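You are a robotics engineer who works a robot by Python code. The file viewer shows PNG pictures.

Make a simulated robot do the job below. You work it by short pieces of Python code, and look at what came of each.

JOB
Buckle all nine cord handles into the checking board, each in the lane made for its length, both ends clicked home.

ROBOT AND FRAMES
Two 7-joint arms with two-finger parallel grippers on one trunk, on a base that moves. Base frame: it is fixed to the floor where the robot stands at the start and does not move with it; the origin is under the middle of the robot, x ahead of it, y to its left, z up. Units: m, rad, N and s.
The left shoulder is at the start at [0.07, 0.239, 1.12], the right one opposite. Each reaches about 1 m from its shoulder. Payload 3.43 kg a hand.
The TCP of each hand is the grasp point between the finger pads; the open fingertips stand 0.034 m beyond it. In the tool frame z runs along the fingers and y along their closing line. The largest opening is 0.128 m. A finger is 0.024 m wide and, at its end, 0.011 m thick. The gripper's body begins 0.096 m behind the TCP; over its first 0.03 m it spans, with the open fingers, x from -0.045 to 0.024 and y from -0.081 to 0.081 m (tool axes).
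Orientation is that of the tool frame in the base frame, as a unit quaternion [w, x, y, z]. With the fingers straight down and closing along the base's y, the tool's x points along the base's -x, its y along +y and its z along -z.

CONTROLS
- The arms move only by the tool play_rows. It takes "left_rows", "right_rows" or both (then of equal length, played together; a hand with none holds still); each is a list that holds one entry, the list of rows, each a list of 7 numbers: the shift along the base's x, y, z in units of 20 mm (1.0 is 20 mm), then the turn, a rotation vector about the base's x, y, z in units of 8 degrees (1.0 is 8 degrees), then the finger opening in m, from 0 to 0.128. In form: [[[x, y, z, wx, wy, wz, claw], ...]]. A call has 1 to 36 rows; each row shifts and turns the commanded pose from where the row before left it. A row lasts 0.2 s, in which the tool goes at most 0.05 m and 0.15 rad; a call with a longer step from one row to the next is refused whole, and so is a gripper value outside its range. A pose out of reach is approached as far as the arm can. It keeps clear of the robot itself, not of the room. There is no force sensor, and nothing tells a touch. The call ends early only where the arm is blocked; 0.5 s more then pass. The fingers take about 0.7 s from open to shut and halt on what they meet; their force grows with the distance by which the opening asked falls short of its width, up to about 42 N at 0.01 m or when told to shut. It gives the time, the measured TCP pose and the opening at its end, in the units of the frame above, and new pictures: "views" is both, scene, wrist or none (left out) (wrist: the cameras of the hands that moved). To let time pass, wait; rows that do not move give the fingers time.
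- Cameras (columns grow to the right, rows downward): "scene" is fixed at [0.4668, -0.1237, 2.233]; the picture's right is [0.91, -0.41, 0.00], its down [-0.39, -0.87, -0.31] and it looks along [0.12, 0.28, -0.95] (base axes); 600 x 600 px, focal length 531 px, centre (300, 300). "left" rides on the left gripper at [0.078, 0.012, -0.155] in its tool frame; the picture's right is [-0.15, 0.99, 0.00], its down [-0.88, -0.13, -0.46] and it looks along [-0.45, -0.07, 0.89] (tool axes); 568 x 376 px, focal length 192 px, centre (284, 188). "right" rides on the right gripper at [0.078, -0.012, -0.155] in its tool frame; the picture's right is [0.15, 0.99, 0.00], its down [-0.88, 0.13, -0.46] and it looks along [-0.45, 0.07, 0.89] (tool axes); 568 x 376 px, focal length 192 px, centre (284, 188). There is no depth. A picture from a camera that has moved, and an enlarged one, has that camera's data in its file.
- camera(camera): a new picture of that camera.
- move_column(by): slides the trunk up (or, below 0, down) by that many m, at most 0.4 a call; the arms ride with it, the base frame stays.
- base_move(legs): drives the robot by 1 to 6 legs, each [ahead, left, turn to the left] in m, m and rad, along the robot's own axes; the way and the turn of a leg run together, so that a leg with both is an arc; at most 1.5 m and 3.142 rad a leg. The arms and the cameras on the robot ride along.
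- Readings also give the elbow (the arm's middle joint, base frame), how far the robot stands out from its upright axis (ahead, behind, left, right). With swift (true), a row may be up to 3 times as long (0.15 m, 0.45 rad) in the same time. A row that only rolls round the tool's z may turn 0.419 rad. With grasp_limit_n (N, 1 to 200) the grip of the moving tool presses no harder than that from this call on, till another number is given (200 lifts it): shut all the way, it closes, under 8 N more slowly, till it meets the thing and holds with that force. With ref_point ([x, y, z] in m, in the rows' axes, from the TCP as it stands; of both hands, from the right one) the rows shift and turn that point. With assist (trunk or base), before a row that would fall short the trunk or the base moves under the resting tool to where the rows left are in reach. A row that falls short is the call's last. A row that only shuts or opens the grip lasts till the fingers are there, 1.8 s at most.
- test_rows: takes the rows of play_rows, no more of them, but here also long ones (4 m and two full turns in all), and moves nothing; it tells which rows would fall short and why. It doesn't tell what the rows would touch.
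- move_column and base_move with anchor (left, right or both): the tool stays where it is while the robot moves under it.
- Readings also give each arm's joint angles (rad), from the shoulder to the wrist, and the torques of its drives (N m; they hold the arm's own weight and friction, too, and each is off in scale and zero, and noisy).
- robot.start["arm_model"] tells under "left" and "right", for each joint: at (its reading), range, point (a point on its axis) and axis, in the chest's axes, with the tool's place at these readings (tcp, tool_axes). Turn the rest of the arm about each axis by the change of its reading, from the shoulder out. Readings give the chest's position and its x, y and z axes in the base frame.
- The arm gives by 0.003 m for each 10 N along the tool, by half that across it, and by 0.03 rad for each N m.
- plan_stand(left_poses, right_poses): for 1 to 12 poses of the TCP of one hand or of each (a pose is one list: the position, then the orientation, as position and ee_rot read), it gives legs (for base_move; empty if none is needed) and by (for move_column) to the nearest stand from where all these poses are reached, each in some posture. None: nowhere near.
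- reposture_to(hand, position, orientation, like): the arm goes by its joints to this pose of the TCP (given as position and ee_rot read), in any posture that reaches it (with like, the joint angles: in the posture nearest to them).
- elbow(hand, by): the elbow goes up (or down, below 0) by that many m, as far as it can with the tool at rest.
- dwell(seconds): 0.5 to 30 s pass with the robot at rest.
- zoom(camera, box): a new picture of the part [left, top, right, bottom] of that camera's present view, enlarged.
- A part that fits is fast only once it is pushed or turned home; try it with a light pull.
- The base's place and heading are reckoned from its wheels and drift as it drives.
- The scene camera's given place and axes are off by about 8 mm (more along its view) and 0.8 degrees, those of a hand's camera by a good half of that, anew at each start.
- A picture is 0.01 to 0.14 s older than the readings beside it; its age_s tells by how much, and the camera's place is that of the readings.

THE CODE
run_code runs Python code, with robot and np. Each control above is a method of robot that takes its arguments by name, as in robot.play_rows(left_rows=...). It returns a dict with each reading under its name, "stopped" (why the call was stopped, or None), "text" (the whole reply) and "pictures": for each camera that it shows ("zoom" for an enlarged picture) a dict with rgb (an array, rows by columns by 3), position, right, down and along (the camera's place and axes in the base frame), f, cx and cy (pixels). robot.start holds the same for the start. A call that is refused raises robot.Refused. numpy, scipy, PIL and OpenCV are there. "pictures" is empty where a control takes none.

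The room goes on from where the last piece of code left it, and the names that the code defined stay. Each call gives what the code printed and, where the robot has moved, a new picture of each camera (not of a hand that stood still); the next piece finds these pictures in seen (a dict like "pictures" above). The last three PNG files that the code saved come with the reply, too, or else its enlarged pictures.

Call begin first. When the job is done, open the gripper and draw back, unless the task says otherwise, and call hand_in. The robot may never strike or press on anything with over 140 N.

Request:
begin()

```text
The code runs in /workdir/runs/start0.
time_s: 0.0
left_position: [0.5336, 0.3398, 1.0786]
left_ee_rot: [-0.001, -0.001, 1.0, 0.0]
left_opening: 0.1281
left_joint angles: [1.702, 0.96, -1.189, 1.878, -1.335, 2.007, -2.155]
left_joint torques: [20.09, -1.93, 7.47, 0.11, 0.09, -0.14, -0.1]
left_elbow: [0.3365, 0.5734, 1.1664]
right_position: [0.3603, -0.3996, 1.0951]
right_ee_rot: [-0.002, 0.0, 1.0, 0.0]
right_opening: 0.1277
right_joint angles: [0.086, 2.161, 0.218, 2.267, -0.927, 1.414, -2.456]
right_joint torques: [6.62, 13.26, 5.32, -6.81, 0.18, -0.08, 0.1]
right_elbow: [0.0801, -0.5904, 1.3655]
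trunk travel left (down, up): [-0.6, 0.34]
robot x, y, heading: [-0.0013, -0.0021, -0.002]
stands out: [0.59, 0.299, 0.655, 0.68]
chest position: [0.0036, 0.0001, 1.1185]
chest axes: [[1.0, 0.0, -0.0028], [0.0, 1.0, 0.0001], [0.0028, -0.0001, 1.0]]
at 0 s; pictures: scene, right, left
```

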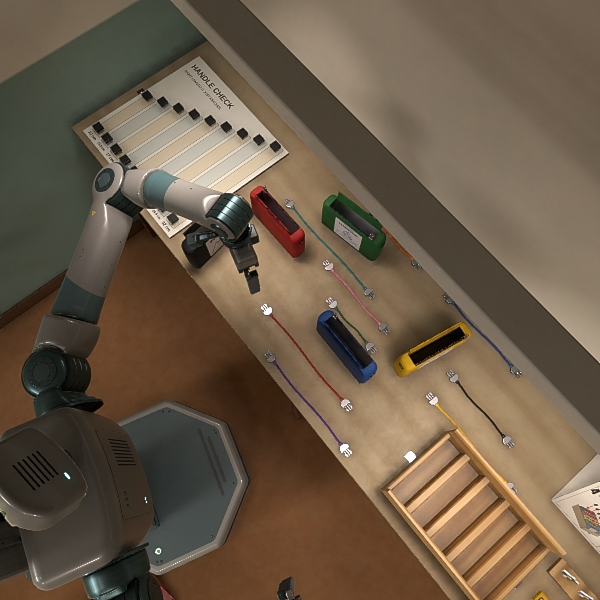

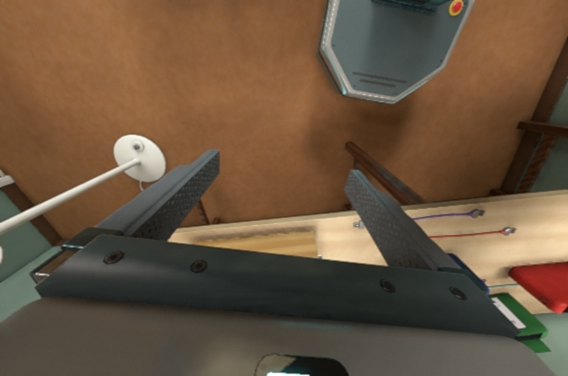

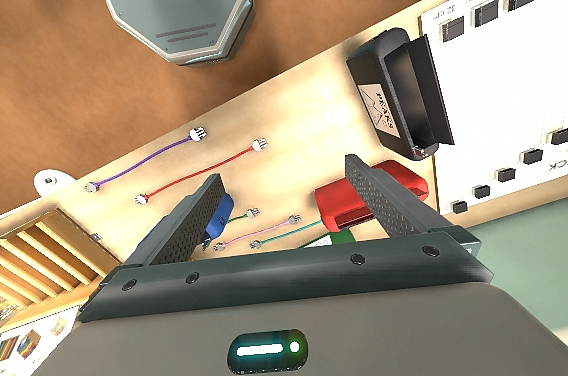

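```python
print(robot.start.keys())
print(robot.start['arm_model'])
for k,v in robot.start['pictures'].items():
    print(k,{a:b for a,b in v.items() if a!='rgb'})
from PIL import Image
def sv(p,name):
    Image.fromarray(p['rgb'].astype(np.uint8)).save(name)
z=robot.zoom(camera='scene',box=[70,40,300,270]); sv(z['pictures']['zoom'],'a.png'); print(z['text'])
z=robot.zoom(camera='scene',box=[230,170,440,380]); sv(z['pictures']['zoom'],'b.png')
z=robot.zoom(camera='scene',box=[330,280,570,520]); sv(z['pictures']['zoom'],'c.png')
print({a:b for a,b in z['pictures']['zoom'].items() if a!='rgb'}, z['pictures']['zoom']['rgb'].shape)
```

```text
dict_keys(['stopped', 'text', 'time_s', 'left_position', 'left_ee_rot', 'left_opening', 'left_joint angles', 'left_joint torques', 'left_elbow', 'right_position', 'right_ee_rot', 'right_opening', 'right_joint angles', 'right_joint torques', 'right_elbow', 'trunk travel left (down, up)', 'robot x, y, heading', 'stands out', 'chest position', 'chest axes', 'pictures', 'arm_model'])
{'left': {'at': [1.701, 0.96045, -1.18874, 1.8785, -1.335, 2.00695, -2.15548], 'range': [[-1.15192, 2.96706], [-0.40143, 2.56563], [-2.56563, 2.56563], [0.03491, 2.51327], [-2.86234, 2.86234], [-2.00713, 2.00713], [-3.00197, 3.00197]], 'point': [[0.0669, 0.1635, 0.0005], [0.0669, 0.2396, 0.0005], [0.1399, 0.3449, 0.0103], [0.3333, 0.5733, 0.0484], [0.4117, 0.5122, 0.1012], [0.5259, 0.3394, 0.1985], [0.5262, 0.3394, 0.1435]], 'axis': [[0.0, -1.0, 0.0001], [-0.1326, 0.0001, 0.9912], [-0.5681, -0.8194, -0.0759], [0.4258, -0.2138, -0.8792], [-0.4991, 0.755, -0.4253], [0.8333, 0.5528, 0.0034], [-0.0046, 0.0008, 1.0]], 'slides': [False, False, False, False, False, False, False], 'tcp': [0.527, 0.3392, -0.0375], 'tool_axes': [[-1.0, -0.0011, -0.0046], [-0.0011, 1.0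, -0.0008], [0.0046, -0.0008, -1.0]]}, 'right': {'at': [0.085, 2.16089, 0.21852, 2.26736, -0.92747, 1.41424, -2.45568], 'range': [[-1.15192, 2.96706], [-0.40143, 2.56563], [-2.56563, 2.56563], [0.03491, 2.51327], [-2.86234, 2.86234], [-2.00713, 2.00713], [-3.00197, 3.00197]], 'point': [[0.0669, -0.1631, 0.0006], [0.0669, -0.2393, 0.0006], [0.0606, -0.3461, 0.0718], [0.0772, -0.5913, 0.2467], [0.1785, -0.5421, 0.2497], [0.3536, -0.399, 0.2148], [0.3538, -0.399, 0.1598]], 'axis': [[0.0, -1.0, 0.0001], [-0.9962, 0.0, -0.0877], [-0.0488, -0.8308, 0.5544], [-0.287, 0.5433, 0.7889], [0.7651, 0.6256, -0.1525], [-0.6334, 0.7739, -0.003], [0.0046, -0.0001, -1.0]], 'slides': [False, False, False, False, False, False, False], 'tcp': [0.3547, -0.399, -0.0212], 'tool_axes': [[-1.0, 0.0001, -0.0046], [0.0001, 1.0, -0.0001], [0.0046, -0.0001, -1.0]]}}
scene {'position': array([ 0.4668, -0.1237,  2.233 ]), 'right': array([ 0.9133, -0.4073,  0.    ]), 'down': array([-0.3877, -0.8693, -0.3066]), 'along': array([ 0.1249,  0.28  , -0.9518]), 'f': 531.0, 'cx': 300.0, 'cy': 300.0, 'age_s': 0.121}
right {'position': array([ 0.2823, -0.4105,  1.2527]), 'right': array([-1.459e-01,  9.893e-01,  2.000e-04]), 'down': array([0.8808, 0.1298, 0.4553]), 'along': array([ 0.4504,  0.0666, -0.8903]), 'f': 192.0, 'cx': 284.0, 'cy': 188.0, 'age_s': 0.117}
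left {'position': array([0.4554, 0.3517, 1.2336]), 'right': array([1.460e-01, 9.893e-01, 4.000e-04]), 'down': array([ 0.8805, -0.13  ,  0.4558]), 'along': array([ 0.451 , -0.0662, -0.89  ]), 'f': 192.0, 'cx': 284.0, 'cy': 188.0, 'age_s': 0.114}
2.61 times; it has an f, cx and cy of its own
{'position': array([ 0.4668, -0.1237,  2.233 ]), 'right': array([ 0.9133, -0.4073,  0.    ]), 'down': array([-0.3877, -0.8693, -0.3066]), 'along': array([ 0.1249,  0.28  , -0.9518]), 'f': 1327.5, 'cx': -75.0, 'cy': 50.0, 'age_s': 0.121} (600, 600, 3)
at 0 s; pictures: a.png, b.png, c.png
```

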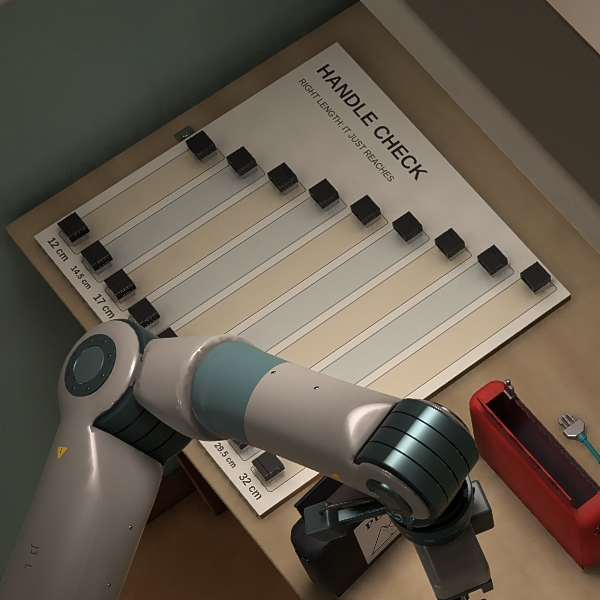

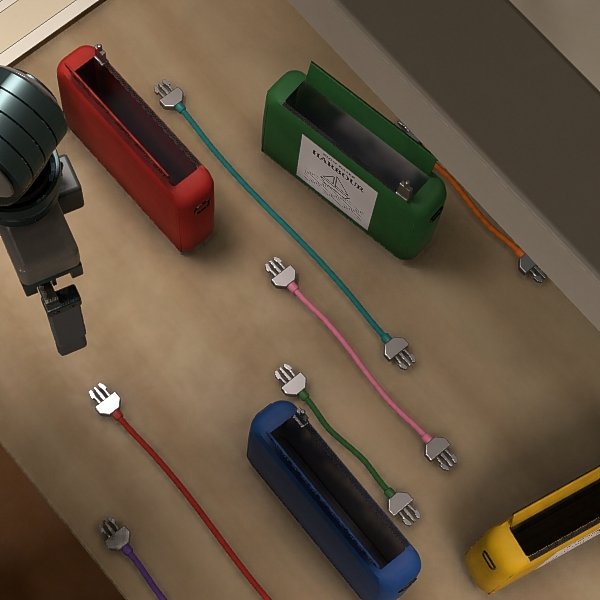

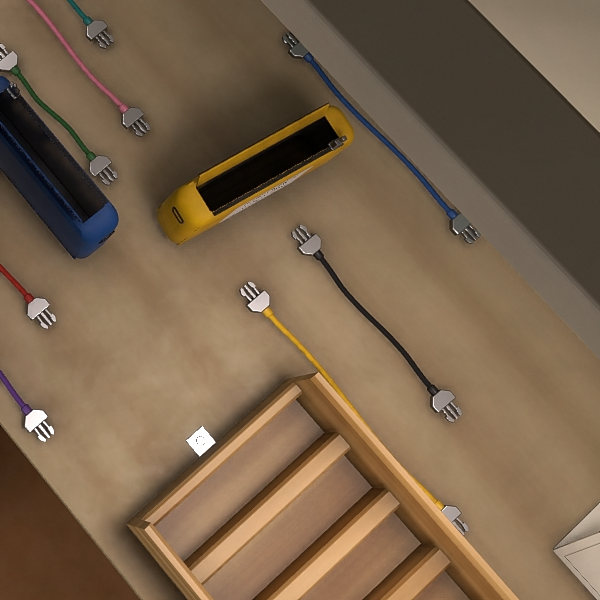

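```python
def zm(cam,box,name=None):
    z=robot.zoom(camera=cam,box=[int(b) for b in box])['pictures']['zoom']
    if name: sv(z,name)
    return z
z=zm('scene',[80,80,180,180],'a.png')
z=zm('scene',[200,100,300,200],'b.png')
z=zm('scene',[250,290,350,390],'c.png')
```

```text
at 0 s; pictures: a.png, b.png, c.png
```

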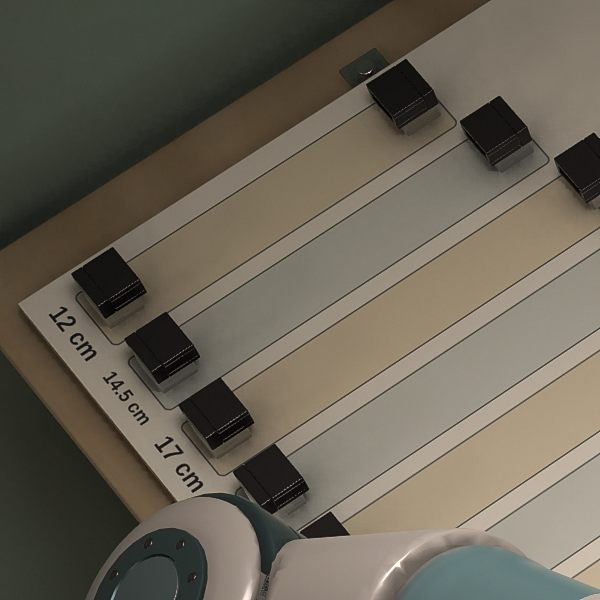

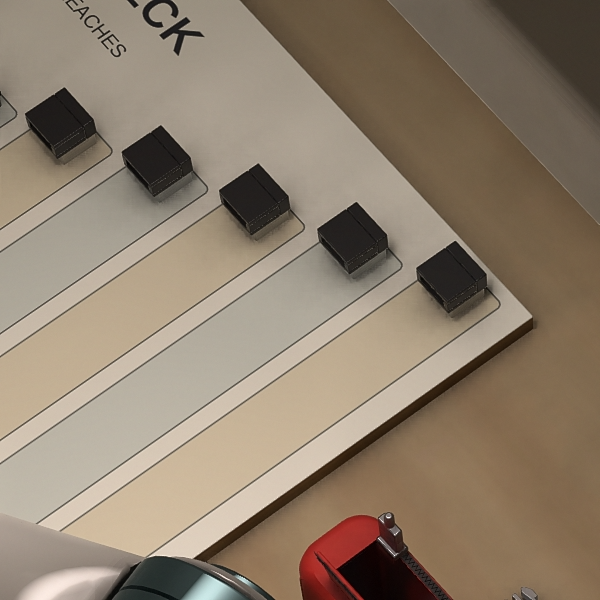

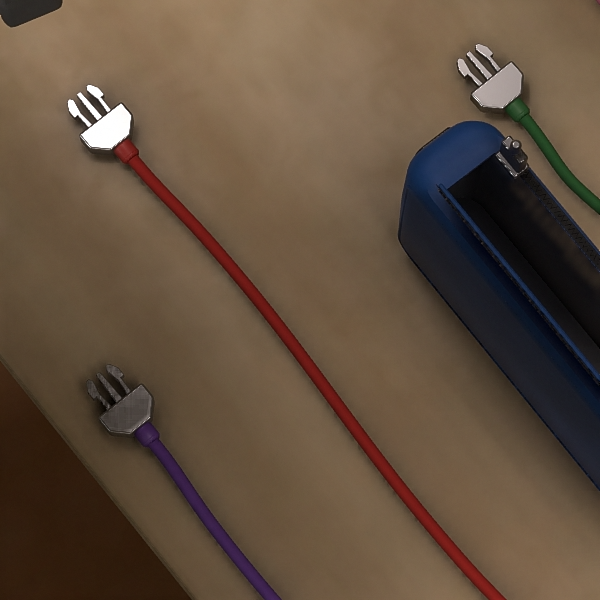

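```python
z=zm('left',[410,0,568,110],'a.png')
z=zm('left',[430,110,568,230],'b.png')
z=zm('left',[170,110,280,180],'c.png')
```

```text
at 0 s; pictures: a.png, b.png, c.png
```

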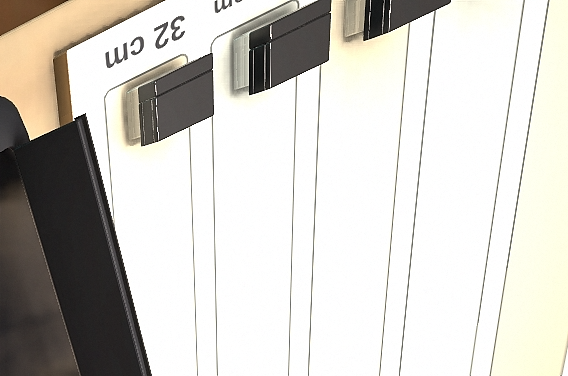

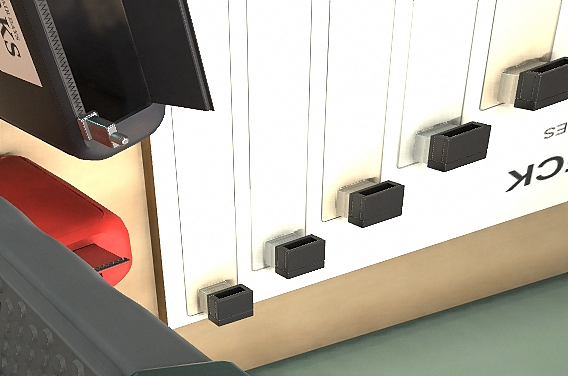

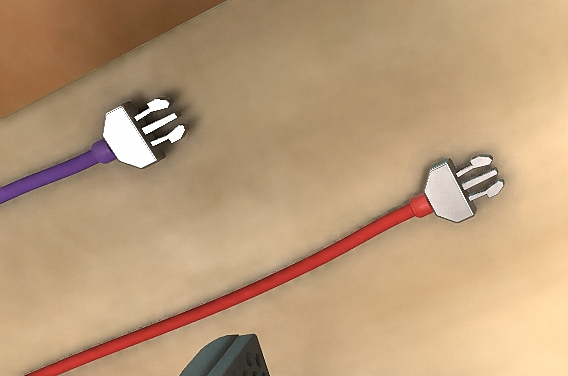

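```python
import cv2, time
from scipy.spatial.transform import Rotation as Rot
np.set_printoptions(precision=4,suppress=True,linewidth=150)
def ray(p,u,v):
    d=np.array(p['along'])+np.array(p['right'])*(u-p['cx'])/p['f']+np.array(p['down'])*(v-p['cy'])/p['f']
    return np.array(p['position']),d/np.linalg.norm(d)
def onz(p,u,v,z):
    o,d=ray(p,u,v); return o+d*(z-o[2])/d[2]
def proj(p,X):
    d=np.array(X)-p['position']; w=d@p['along']
    return np.array([p['cx']+p['f']*(d@p['right'])/w,p['cy']+p['f']*(d@p['down'])/w]).T
def tri(obs):
    A=np.zeros((3,3));b=np.zeros(3);rs=[]
    for p,u,v in obs:
        o,d=ray(p,u,v);M=np.eye(3)-np.outer(d,d);A+=M;b+=M@o;rs.append((o,M))
    X=np.linalg.solve(A,b)
    return X,[round(float(np.linalg.norm(M@(X-o))),4) for o,M in rs]
S0=robot.start['pictures']['scene'];L0=robot.start['pictures']['left'];R0=robot.start['pictures']['right']
print(tri([(S0,267.7,311.8),(L0,257.1,147.0)]))
print(tri([(S0,250+127/6,290+411/6),(L0,170+128/5.16,110+137/5.16)]))
print(tri([(S0,346,404),(L0,143,199)]))
print(tri([(S0,345,449),(L0,94,187)]))
print(tri([(S0,200+532/6,100+320/6),(L0,430+175/4.116,110+328/4.116)]))
print(z['f'],z['cx'],z['cy'])
```

```text
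(array([0.5511, 0.285 , 0.8562]), [0.0031, 0.0031])
(array([0.5119, 0.1657, 0.85  ]), [0.0007, 0.0007])
(array([ 0.6419, -0.0213,  0.8303]), [0.0025, 0.0025])
(array([ 0.5928, -0.1217,  0.8289]), [0.0005, 0.0005])
(array([0.8105, 0.8206, 0.7382]), [0.0379, 0.0379])
991.3 588.7 410.0
at 0 s; pictures: none, as the robot has not moved
```

```python
zt=0.835
pts={'board NL':(70+35/2.61,40+235/2.61),'board FL':(70+337/2.61,40+42/2.61),'board FR':(70+571/2.61,40+293/2.61),'board NR':(70+261/2.61,40+516/2.61),
'table NL':(72,127),'table FL':(208,41),'table near R':(450,600),'table far':(560,420),
'red1':(267.7,311.8),'red2':(346,404),'pur1':(271,358.5),'pur2':(345,449),'teal1':(290,204),'teal2':(369,293),'pink1':(329,266),'pink2':(383,328),'grn1':(332,304),'grn2':(370,347),
'or1':(372,216),'or2':(416,263),'blue1':(448,299),'blue2':(515,370),'blk1':(453,377),'blk2':(508,441),'yel1':(433,400),'yel2':(512,487)}
for k,(u,v) in pts.items(): print(k,onz(S0,u,v,zt))
z=zm('scene',[340,190,440,290],'a.png')
z=zm('scene',[430,280,530,380],'b.png')
z=zm('scene',[400,400,600,600],'c.png')
```

```text
board NL [0.2645 1.0626 0.835 ]
board FL [0.69   1.1807 0.835 ]
board FR [0.8112 0.7322 0.835 ]
board NR [0.3856 0.6116 0.835 ]
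table NL [0.2355 1.0875 0.835 ]
table FL [0.7382 1.2261 0.835 ]
table near R [ 0.6704 -0.529   0.835 ]
table far [ 1.1301 -0.2824  0.835 ]
red1 [0.5554 0.2926 0.835 ]
red2 [ 0.6438 -0.0208  0.835 ]
pur1 [0.5126 0.1692 0.835 ]
pur2 [ 0.5928 -0.1216  0.835 ]
teal1 [0.7441 0.5701 0.835 ]
teal2 [0.8336 0.2282 0.835 ]
pink1 [0.7662 0.3463 0.835 ]
pink2 [0.8238 0.1225 0.835 ]
grn1 [0.7262 0.241  0.835 ]
grn2 [0.7681 0.0896 0.835 ]
or1 [0.9467 0.437  0.835 ]
or2 [0.9948 0.2543 0.835 ]
blue1 [1.0256 0.1234 0.835 ]
blue2 [ 1.0918 -0.123   0.835 ]
blk1 [ 0.9324 -0.0724  0.835 ]
blk2 [ 0.9806 -0.273   0.835 ]
yel1 [ 0.8554 -0.1039  0.835 ]
yel2 [ 0.9325 -0.3727  0.835 ]
at 0 s; pictures: a.png, b.png, c.png
```

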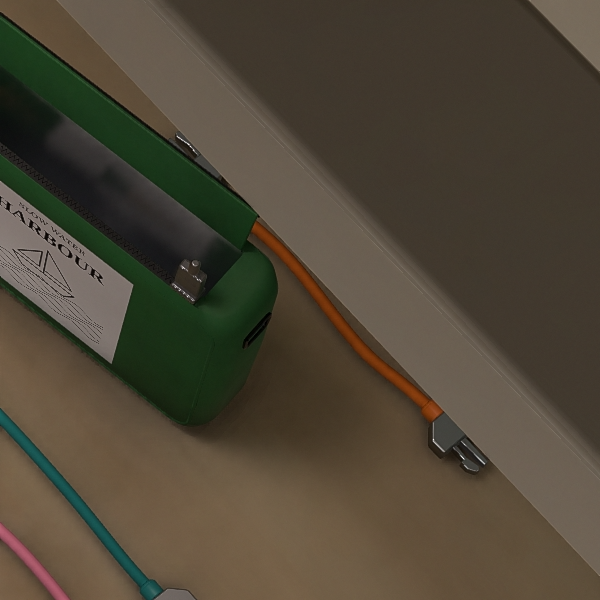

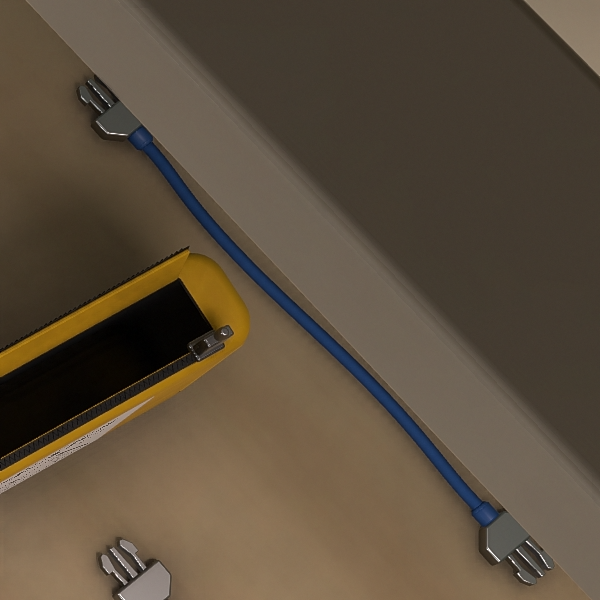

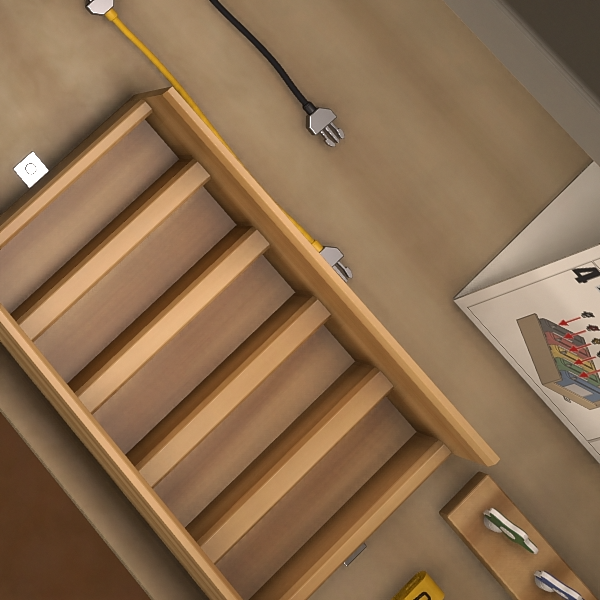

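```python
ST=dict(robot.start)
def upd(r):
    for k,v in r.items():
        if k not in('pictures',): ST[k]=v
    return r
def q2R(q): return Rot.from_quat([q[1],q[2],q[3],q[0]]).as_matrix()
def R2q(R):
    q=Rot.from_matrix(R).as_quat(); return [q[3],q[0],q[1],q[2]]
def pose(h): return np.array(ST[h+'_position'],float),q2R(ST[h+'_ee_rot'])
RD=np.array([[-1,0,0],[0,1,0],[0,0,-1.]])
def Rz(a): return Rot.from_rotvec([0,0,np.radians(a)]).as_matrix()
def Ry(a): return Rot.from_rotvec([0,np.radians(a),0]).as_matrix()
def Rx(a): return Rot.from_rotvec([np.radians(a),0,0]).as_matrix()
CL={'left':0.128,'right':0.128}
def mkrows(dp,rv,claw,v=0.035,w=0.12,nmin=1):
    n=int(max(nmin,np.ceil(np.linalg.norm(dp)/v),np.ceil(np.linalg.norm(rv)/w)))
    return [list(map(float,np.r_[dp/n/0.02,rv/n/np.radians(8),claw])) for i in range(n)]
def play(h,rows,views='none',**kw):
    r=None
    for i in range(0,len(rows),36):
        last=i+36>=len(rows)
        a={h+'_rows':[rows[i:i+36]]}
        if last and views!='none': a['views']=views
        r=upd(robot.play_rows(**a,**kw))
        if r['stopped']:
            print('STOPPED',r['stopped']); break
    CL[h]=rows[-1][6]
    return r
def rows_to(h,p=None,R=None,claw=None,v=0.035,w=0.12,frm=None):
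    p0,R0=pose(h) if frm is None else frm
    p=p0 if p is None else np.array(p,float); R=R0 if R is None else R
    return mkrows(p-p0,Rot.from_matrix(R@R0.T).as_rotvec(),CL[h] if claw is None else claw,v,w)
def goto(h,p=None,R=None,claw=None,v=0.035,w=0.12,views='none',**kw):
    return play(h,rows_to(h,p,R,claw,v,w),views,**kw)
def rel(h,dp,claw=None,v=0.035,views='none',**kw):
    return play(h,mkrows(np.array(dp,float),np.zeros(3),CL[h] if claw is None else claw,v),views,**kw)
def test(h,p=None,R=None):
    r=robot.test_rows(**{h+'_rows':[rows_to(h,p,R,v=0.2,w=0.5)]}); return r['text']
def cam(c):
    r=robot.camera(camera=c); return r['pictures'][c]
def show(h):
    p,R=pose(h); print(h,'p',p,'rv',np.degrees(Rot.from_matrix(R@RD.T).as_rotvec()),'open',ST[h+'_opening'],'q',np.array(ST[h+'_joint angles']),'elb',ST[h+'_elbow'])
print(test('right',[0.42,-0.40,1.2],Ry(-75)@RD))
r=goto('right',[0.42,-0.40,1.2],Ry(-75)@RD)
print(r['text'])
show('right')
```

```text
right hand would fall short: row 2, 3 (row 2: joint 4 at its end (1 is at the shoulder); short by 0.011 m and 0.14 rad; the last pose is in reach with the trunk moved by -0.1 m; with assist the robot looks for a place from which the rows are in reach)
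time_s: 2.0
left_position: [0.5339, 0.3399, 1.0786]
left_ee_rot: [-0.001, -0.001, 1.0, 0.0]
left_opening: 0.1281
left_joint angles: [1.7, 0.96, -1.19, 1.876, -1.337, 2.007, -2.157]
left_joint torques: [20.82, -1.95, 7.67, 0.2, 0.17, -0.11, -0.08]
left_elbow: [0.3365, 0.5734, 1.1664]
right_position: [0.395, -0.4004, 1.1544]
right_ee_rot: [0.36, 0.0, 0.933, 0.0]
right_opening: 0.1277
right_joint angles: [0.634, 1.922, 0.052, 2.513, -1.405, 1.258, -2.197]
right_joint torques: [3.25, 12.39, 4.31, -7.1, -0.35, -0.43, 0.1]
right_elbow: [0.0079, -0.6446, 1.2574]
right hand out of reach, approached as far as the arm can: row 7 (row 7: joint 4 at its end (1 is at the shoulder); short by 0.008 m and 0.105 rad)
right joints allow a turn about the tool's z of: [5.411, -0.698]
trunk travel left (down, up): [-0.6, 0.34]
robot x, y, heading: [-0.0013, -0.0021, -0.002]
stands out: [0.59, 0.299, 0.655, 0.727]
chest position: [0.0033, -0.0, 1.119]
chest axes: [[1.0, 0.0, -0.0025], [0.0, 1.0, 0.0003], [0.0025, -0.0003, 1.0]]
right p [ 0.395  -0.4004  1.1544] rv [  0.     -42.1984   0.    ] open 0.1277 q [ 0.634  1.922  0.052  2.513 -1.405  1.258 -2.197] elb [0.0079, -0.6446, 1.2574]
at 2 s; pictures: scene, right
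```

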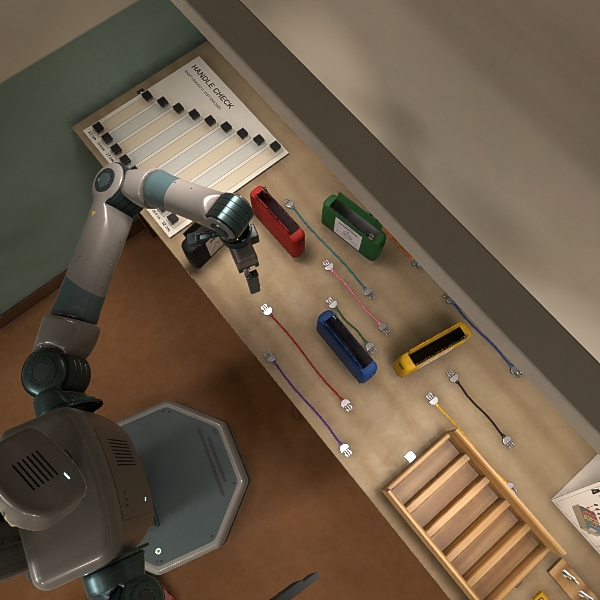

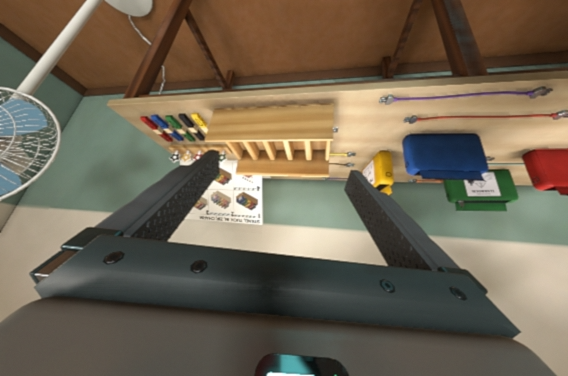

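```python
print(test('right',[0.62,-0.42,1.25],Ry(-85)@RD))
r=goto('right',[0.62,-0.42,1.25],Ry(-85)@RD)
show('right')
p=cam('right'); R1=p
Image.fromarray(p['rgb'][::-1,::-1].astype(np.uint8)).resize((1136,752)).save('a.png')
```

```text
every row is in reach
right p [ 0.6187 -0.4195  1.2501] rv [  0.2515 -84.8941   0.    ] open 0.1277 q [-0.168  1.895  0.447  2.272 -2.615  0.801 -1.641] elb [0.1245, -0.6416, 1.2637]
at 4 s; pictures: scene, right, a.png
```

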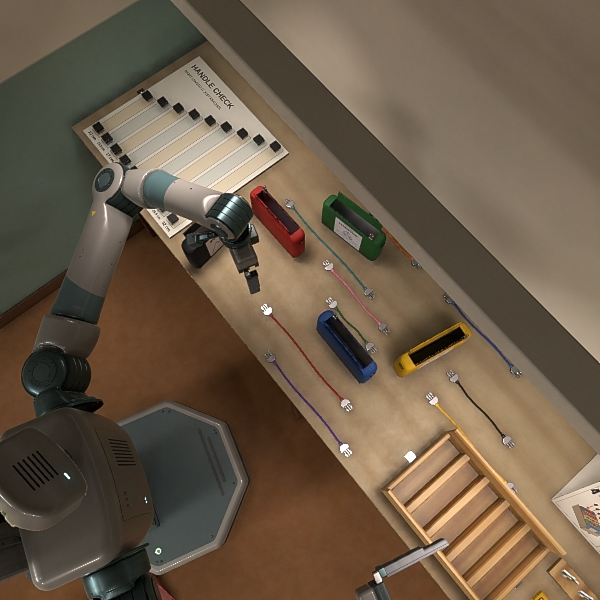

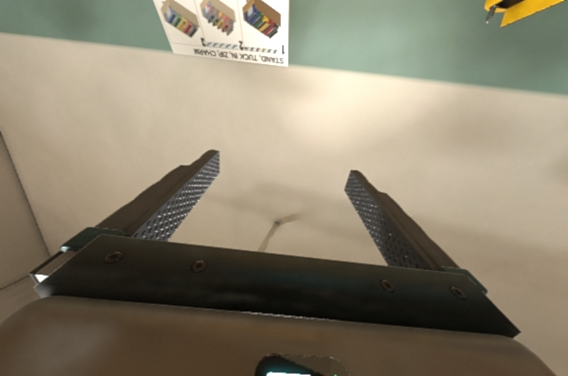

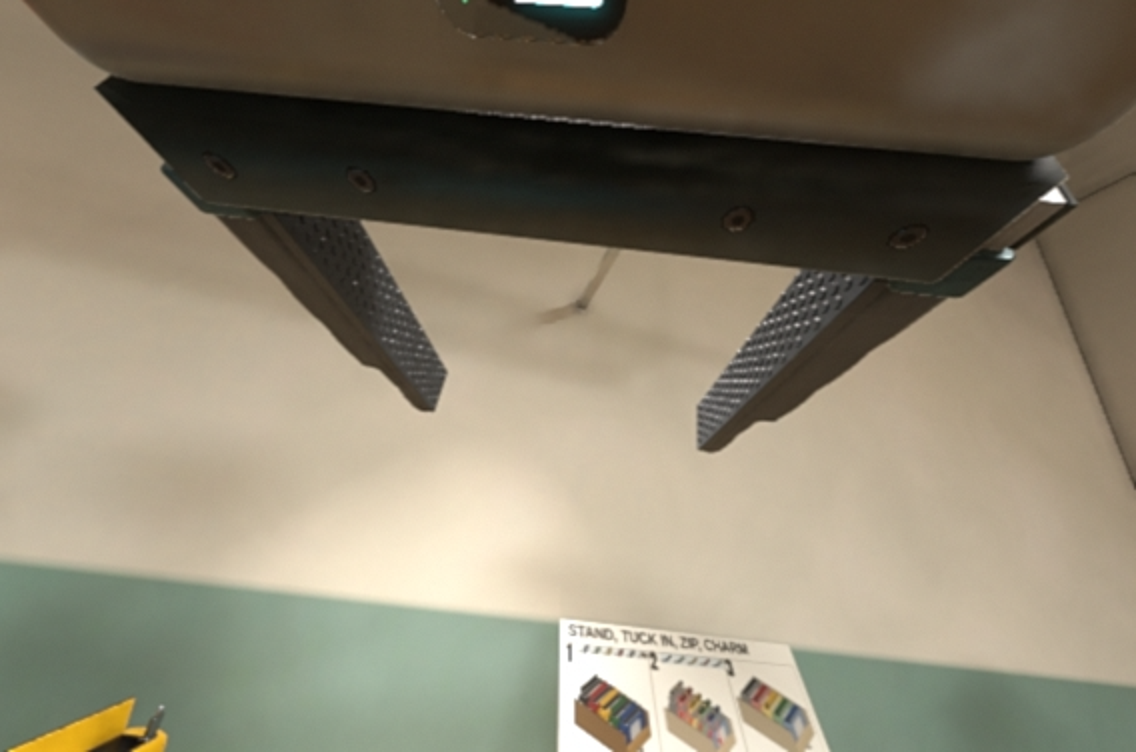

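```python
print(onz(S0,0,338,0),onz(S0,60,297,0))
r=goto('right',[0.50,-0.40,1.15],Ry(-20)@RD)
R2=cam('right')
r=goto('right',[0.40,-0.40,1.10],RD)
show('right')
R3=cam('right')
def up(p,name,k=2): Image.fromarray(p['rgb'].astype(np.uint8)).resize((p['rgb'].shape[1]*k,p['rgb'].shape[0]*k),Image.BICUBIC).save(name)
up(R2,'a.png'); up(R3,'b.png')
z=zm('scene',[0,180,330,510]); 
Image.fromarray(np.clip(255*(z['rgb']/255.)**0.55,0,255).astype(np.uint8)).save('c.png'); ZS=z
```

```text
[-0.4937  0.9034  0.    ] [-0.2047  0.9786  0.    ]
right p [ 0.3978 -0.3996  1.1   ] rv [-0.2292 -0.2292 -0.2292] open 0.1277 q [-0.01   2.25   0.218  2.178 -0.906  1.333 -2.529] elb [0.1024, -0.5668, 1.3964]
at 9 s; pictures: scene, right, a.png, b.png, c.png
```

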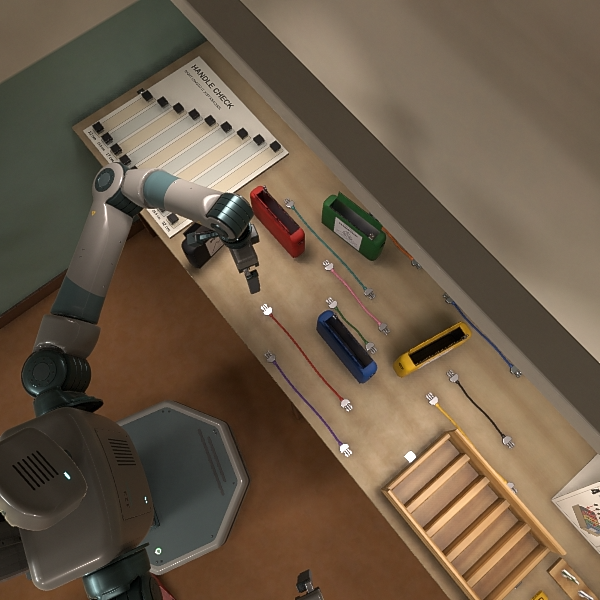

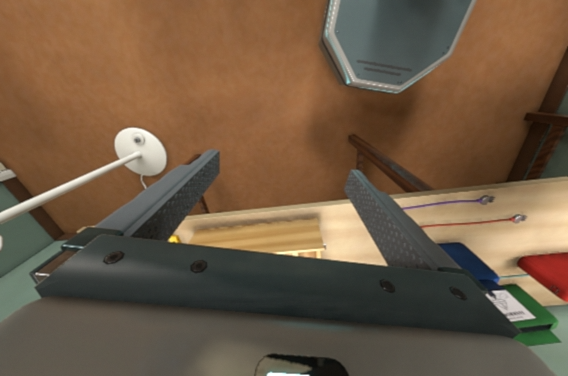

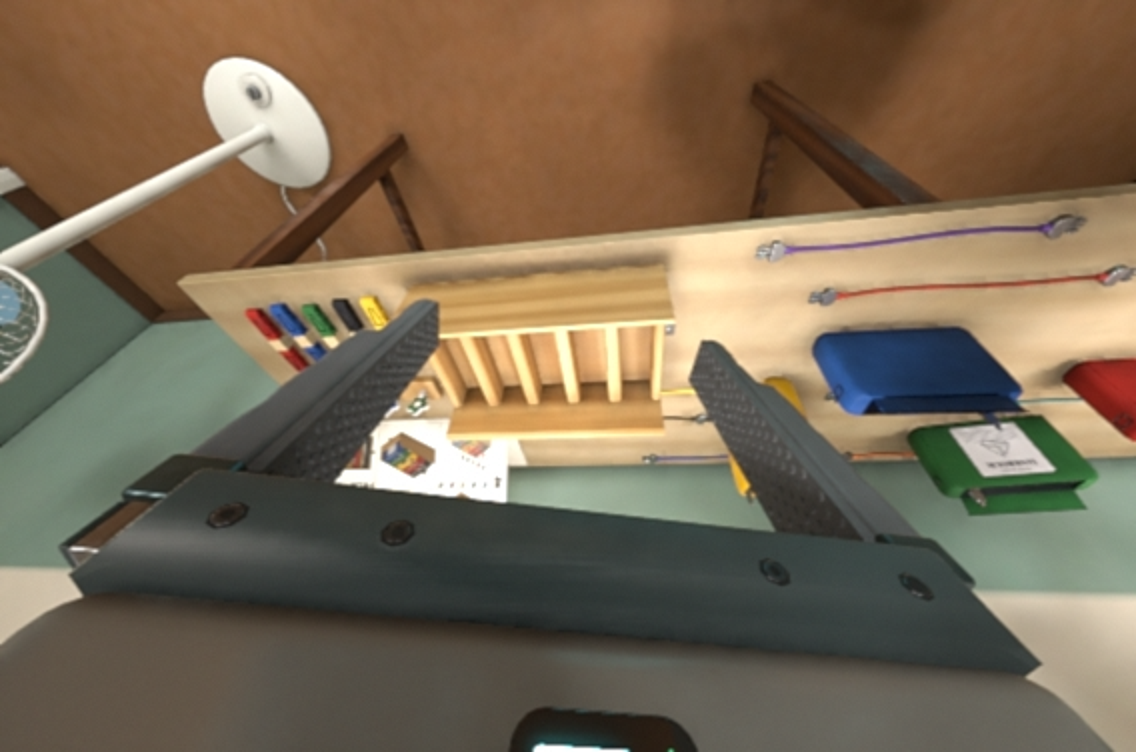

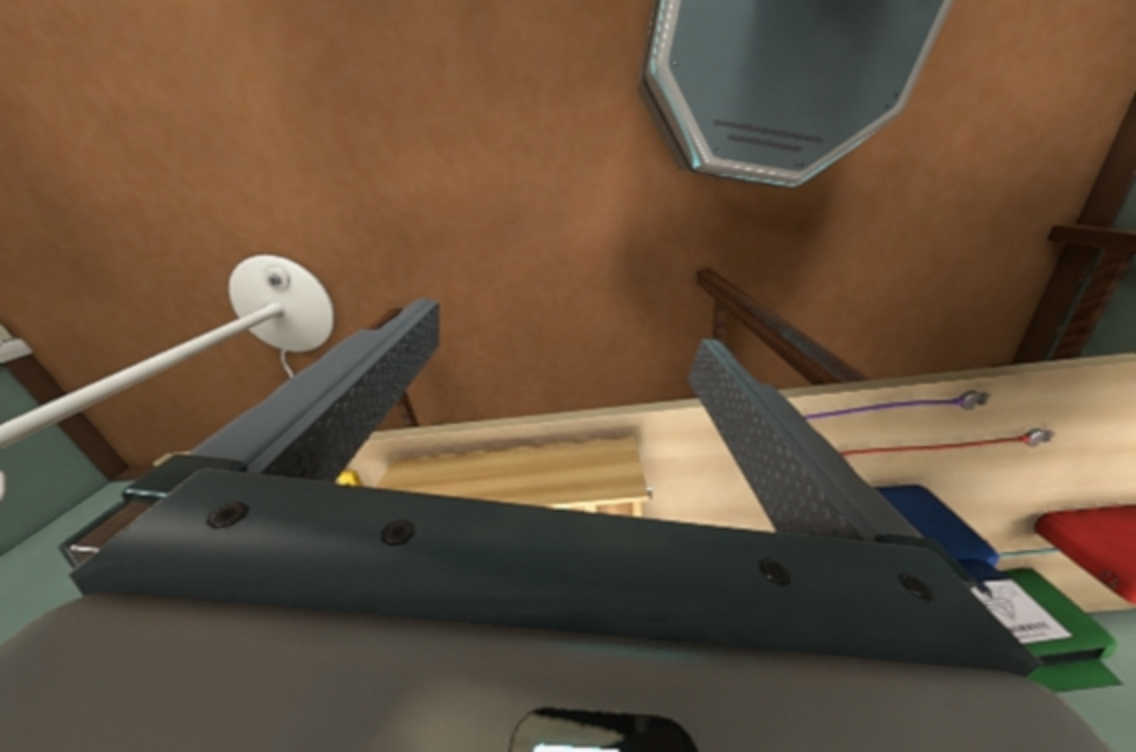

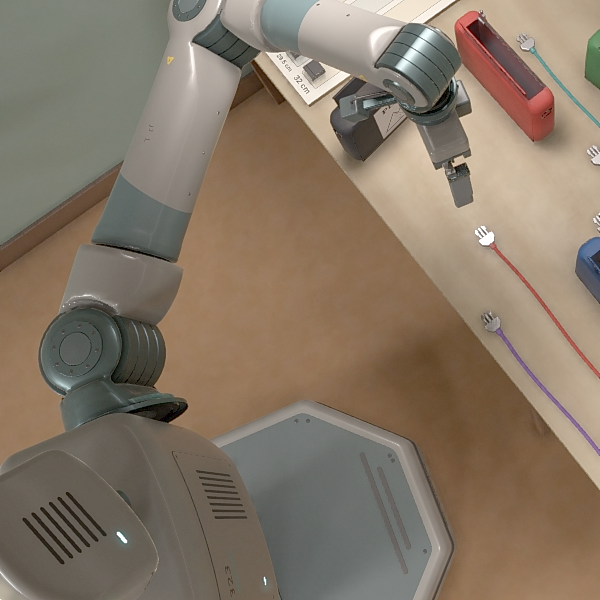

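```python
TH=15.0
def uv(X): return Rz(-TH)@np.array(X)
print('wall',uv(onz(S0,0,338,0)),uv(onz(S0,60,297,0)))
print('mid leg',uv(onz(R3,699/2,275/2,0)),uv(onz(R2,754/2,90/2,0)),uv(onz(R2,772/2,83/2,0)), uv(onz(ZS,545,435,0)))
print('left leg',uv(onz(R3,1052/2,235/2,0)),uv(onz(ZS,280,104,0)))
print('right leg',uv(onz(R2,403/2,140/2,0)))
for a,b in [((249,483),(694/2,170/2)),((231,424),(797/2,185/2)),((170,401),(905/2,108/2))]:
    pass
print(tri([(ZS,452,545),(R3,694/2,168/2)]),tri([(ZS,413,440),(R3,797/2,185/2)]),tri([(ZS,305,400),(R3,905/2,108/2)]))
for k,(u,v) in pts.items(): print(k,uv(onz(S0,u,v,zt)))
print('far edge',uv(onz(R2,600/2,465/2,0.83)),uv(onz(R2,1120/2,457/2,0.83)))
print('near edge',uv(onz(R2,600/2,238/2,0.83)),uv(onz(R2,1120/2,190/2,0.83)))
```

```text
wall [-0.243   1.0004  0.    ] [0.0556 0.9983 0.    ]
mid leg [ 0.5315 -0.096   0.    ] [ 0.527  -0.1006  0.    ] [ 0.5167 -0.0582  0.    ] [ 0.546  -0.0818  0.    ]
left leg [0.5353 0.9798 0.    ] [0.5419 0.9762 0.    ]
right leg [ 0.5392 -1.0959  0.    ]
(array([ 0.2578, -0.0697,  0.0272]), [0.011, 0.011]) (array([0.2715, 0.1503, 0.1862]), [0.016, 0.016]) (array([0.0971, 0.3086, 0.2206]), [0.0195, 0.0195])
board NL [0.5305 0.9579 0.835 ]
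board FL [0.9721 0.9619 0.835 ]
board FR [0.9731 0.4973 0.835 ]
board NR [0.5307 0.491  0.835 ]
table NL [0.509  0.9895 0.835 ]
table FL [1.0304 0.9932 0.835 ]
table near R [ 0.5106 -0.6845  0.835 ]
table far [ 1.0185 -0.5652  0.835 ]
red1 [0.6122 0.1389 0.835 ]
red2 [ 0.6164 -0.1867  0.835 ]
pur1 [0.5389 0.0307 0.835 ]
pur2 [ 0.5411 -0.2709  0.835 ]
teal1 [0.8663 0.3581 0.835 ]
teal2 [0.8643 0.0046 0.835 ]
pink1 [0.8297 0.1362 0.835 ]
pink2 [ 0.8275 -0.0949  0.835 ]
grn1 [0.7638 0.0448 0.835 ]
grn2 [ 0.7651 -0.1122  0.835 ]
or1 [1.0275 0.1771 0.835 ]
or2 [ 1.0268 -0.0118  0.835 ]
blue1 [ 1.0225 -0.1463  0.835 ]
blue2 [ 1.0228 -0.4014  0.835 ]
blk1 [ 0.8819 -0.3112  0.835 ]
blk2 [ 0.8765 -0.5175  0.835 ]
yel1 [ 0.7994 -0.3218  0.835 ]
yel2 [ 0.8042 -0.6013  0.835 ]
far edge [ 1.0101 -0.5387  0.83  ] [1.0081 0.4453 0.83  ]
near edge [ 0.4791 -0.5071  0.83  ] [0.4763 0.029  0.83  ]
at 9 s; pictures: none, as the robot has not moved
```

```python
r=upd(robot.move_column(by=0.12)); print(r['stopped'])
r=upd(robot.base_move(legs=[[0,0,float(np.radians(15)+0.002)],[0.10,0.20,0]])); print(r['text'])
def showt(h='left'):
    p,R=pose(h); print(h,'uvz',uv(p),'rv',np.degrees(Rot.from_matrix(Rz(-TH)@R@RD.T).as_rotvec()).round(2),'open',ST[h+'_opening'],'q',np.array(ST[h+'_joint angles']),'elb',uv(ST[h+'_elbow']))
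showt('left');showt('right')
```

```text
None
time_s: 14.3
left_position: [0.4698, 0.6893, 1.1986]
left_ee_rot: [-0.001, -0.133, 0.991, 0.0]
left_opening: 0.1281
left_joint angles: [1.703, 0.96, -1.185, 1.876, -1.332, 2.011, -2.155]
left_joint torques: [20.27, -2.68, 7.31, -0.33, 0.0, -0.11, -0.16]
left_elbow: [0.2165, 0.8619, 1.2871]
right_position: [0.5354, -0.0603, 1.2207]
right_ee_rot: [0.002, -0.131, 0.991, 0.001]
right_opening: 0.1277
right_joint angles: [-0.007, 2.257, 0.213, 2.171, -0.895, 1.335, -2.538]
right_joint torques: [6.97, 12.77, 5.63, -7.53, 0.13, -0.18, 0.13]
right_elbow: [0.2969, -0.298, 1.5177]
trunk travel left (down, up): [-0.718, 0.222]
robot x, y, heading: [0.0458, 0.2209, 0.263]
stands out: [0.589, 0.299, 0.655, 0.656]
chest position: [0.0478, 0.2213, 1.2384]
chest axes: [[0.9648, 0.2631, -0.0025], [-0.2631, 0.9648, 0.0005], [0.0026, 0.0001, 1.0]]
left uvz [0.6322 0.5442 1.1986] rv [0.01 0.11 0.29] open 0.1281 q [ 1.703  0.96  -1.185  1.876 -1.332  2.011 -2.155] elb [0.4322 0.7765 1.2871]
right uvz [ 0.5015 -0.1968  1.2207] rv [ 0.08 -0.24  0.06] open 0.1277 q [-0.007  2.257  0.213  2.171 -0.895  1.335 -2.538] elb [ 0.2097 -0.3647  1.5177]
at 14 s; pictures: scene, right, left
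```

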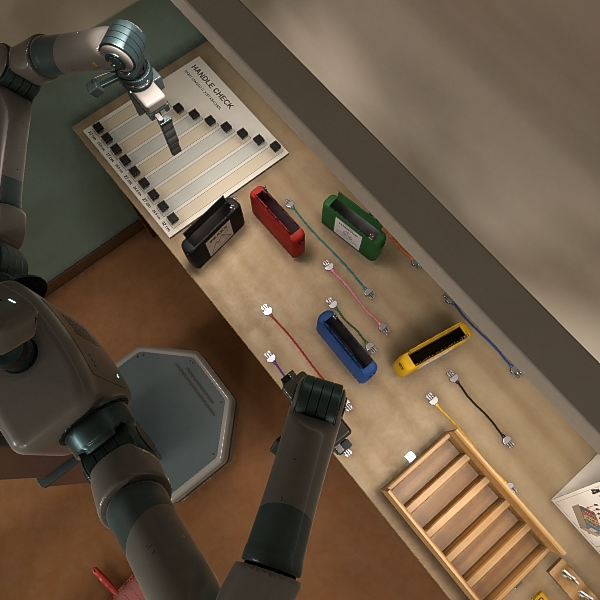

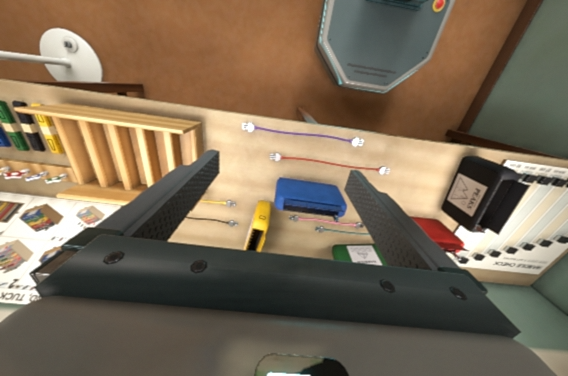

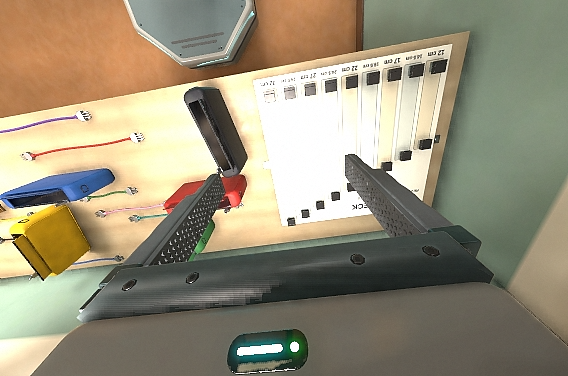

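```python
RT=Rz(TH)
def W(u,v,z): return RT@np.array([u,v,z],float)
def RW(yaw=0,pitch=0,roll=0): return RT@Rz(yaw)@Ry(pitch)@Rx(roll)@RD
def mosaic(c='left',k=4,rows=(0,1,2),cols=(0,1,2,3)):
    Wd,Hd=568,376; bw,bh=Wd//k,Hd//k
    big=np.zeros((Hd*k,Wd*k,3),np.uint8); P=None
    for i in rows:
        for j in cols:
            z=robot.zoom(camera=c,box=[j*bw,i*bh,(j+1)*bw,(i+1)*bh])['pictures']['zoom']
            big[i*Hd:(i+1)*Hd,j*Wd:(j+1)*Wd]=z['rgb']
            if P is None:
                P={a:b for a,b in z.items() if a!='rgb'}; P['cx']=z['cx']+j*Wd; P['cy']=z['cy']+i*Hd
    P['rgb']=big; P['tcp']=pose(c); P['open']=ST[c+'_opening']
    return P
print(test('left',W(0.70,0.70,1.02),RW()))
r=goto('left',W(0.70,0.70,1.02),RW()); showt()
t0=time.time(); M=mosaic(); print(time.time()-t0,{a:b for a,b in M.items() if a!='rgb'})
CAL=[M]
Image.fromarray(M['rgb'][:1128]).save('a.png')
```

```text
every row is in reach
left uvz [0.6976 0.6991 1.02  ] rv [0.01 0.11 0.29] open 0.1281 q [ 1.588  1.133 -1.531  1.588 -1.562  1.625 -2.684] elb [0.378  0.8178 1.2397]
6.747853994369507 {'position': array([0.4171, 0.8481, 1.1742]), 'right': array([-0.1207,  0.9927,  0.0002]), 'down': array([0.8839, 0.1074, 0.4552]), 'along': array([ 0.4519,  0.0551, -0.8904]), 'f': 767.9, 'cx': 1136.0, 'cy': 752.0, 'age_s': 0.099, 'tcp': (array([0.4929, 0.8558, 1.02  ]), array([[-0.9646, -0.2637, -0.002 ],
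       [-0.2637,  0.9646, -0.0003],
       [ 0.002 ,  0.0003, -1.    ]])), 'open': 0.1281}
at 17 s; pictures: scene, left
```

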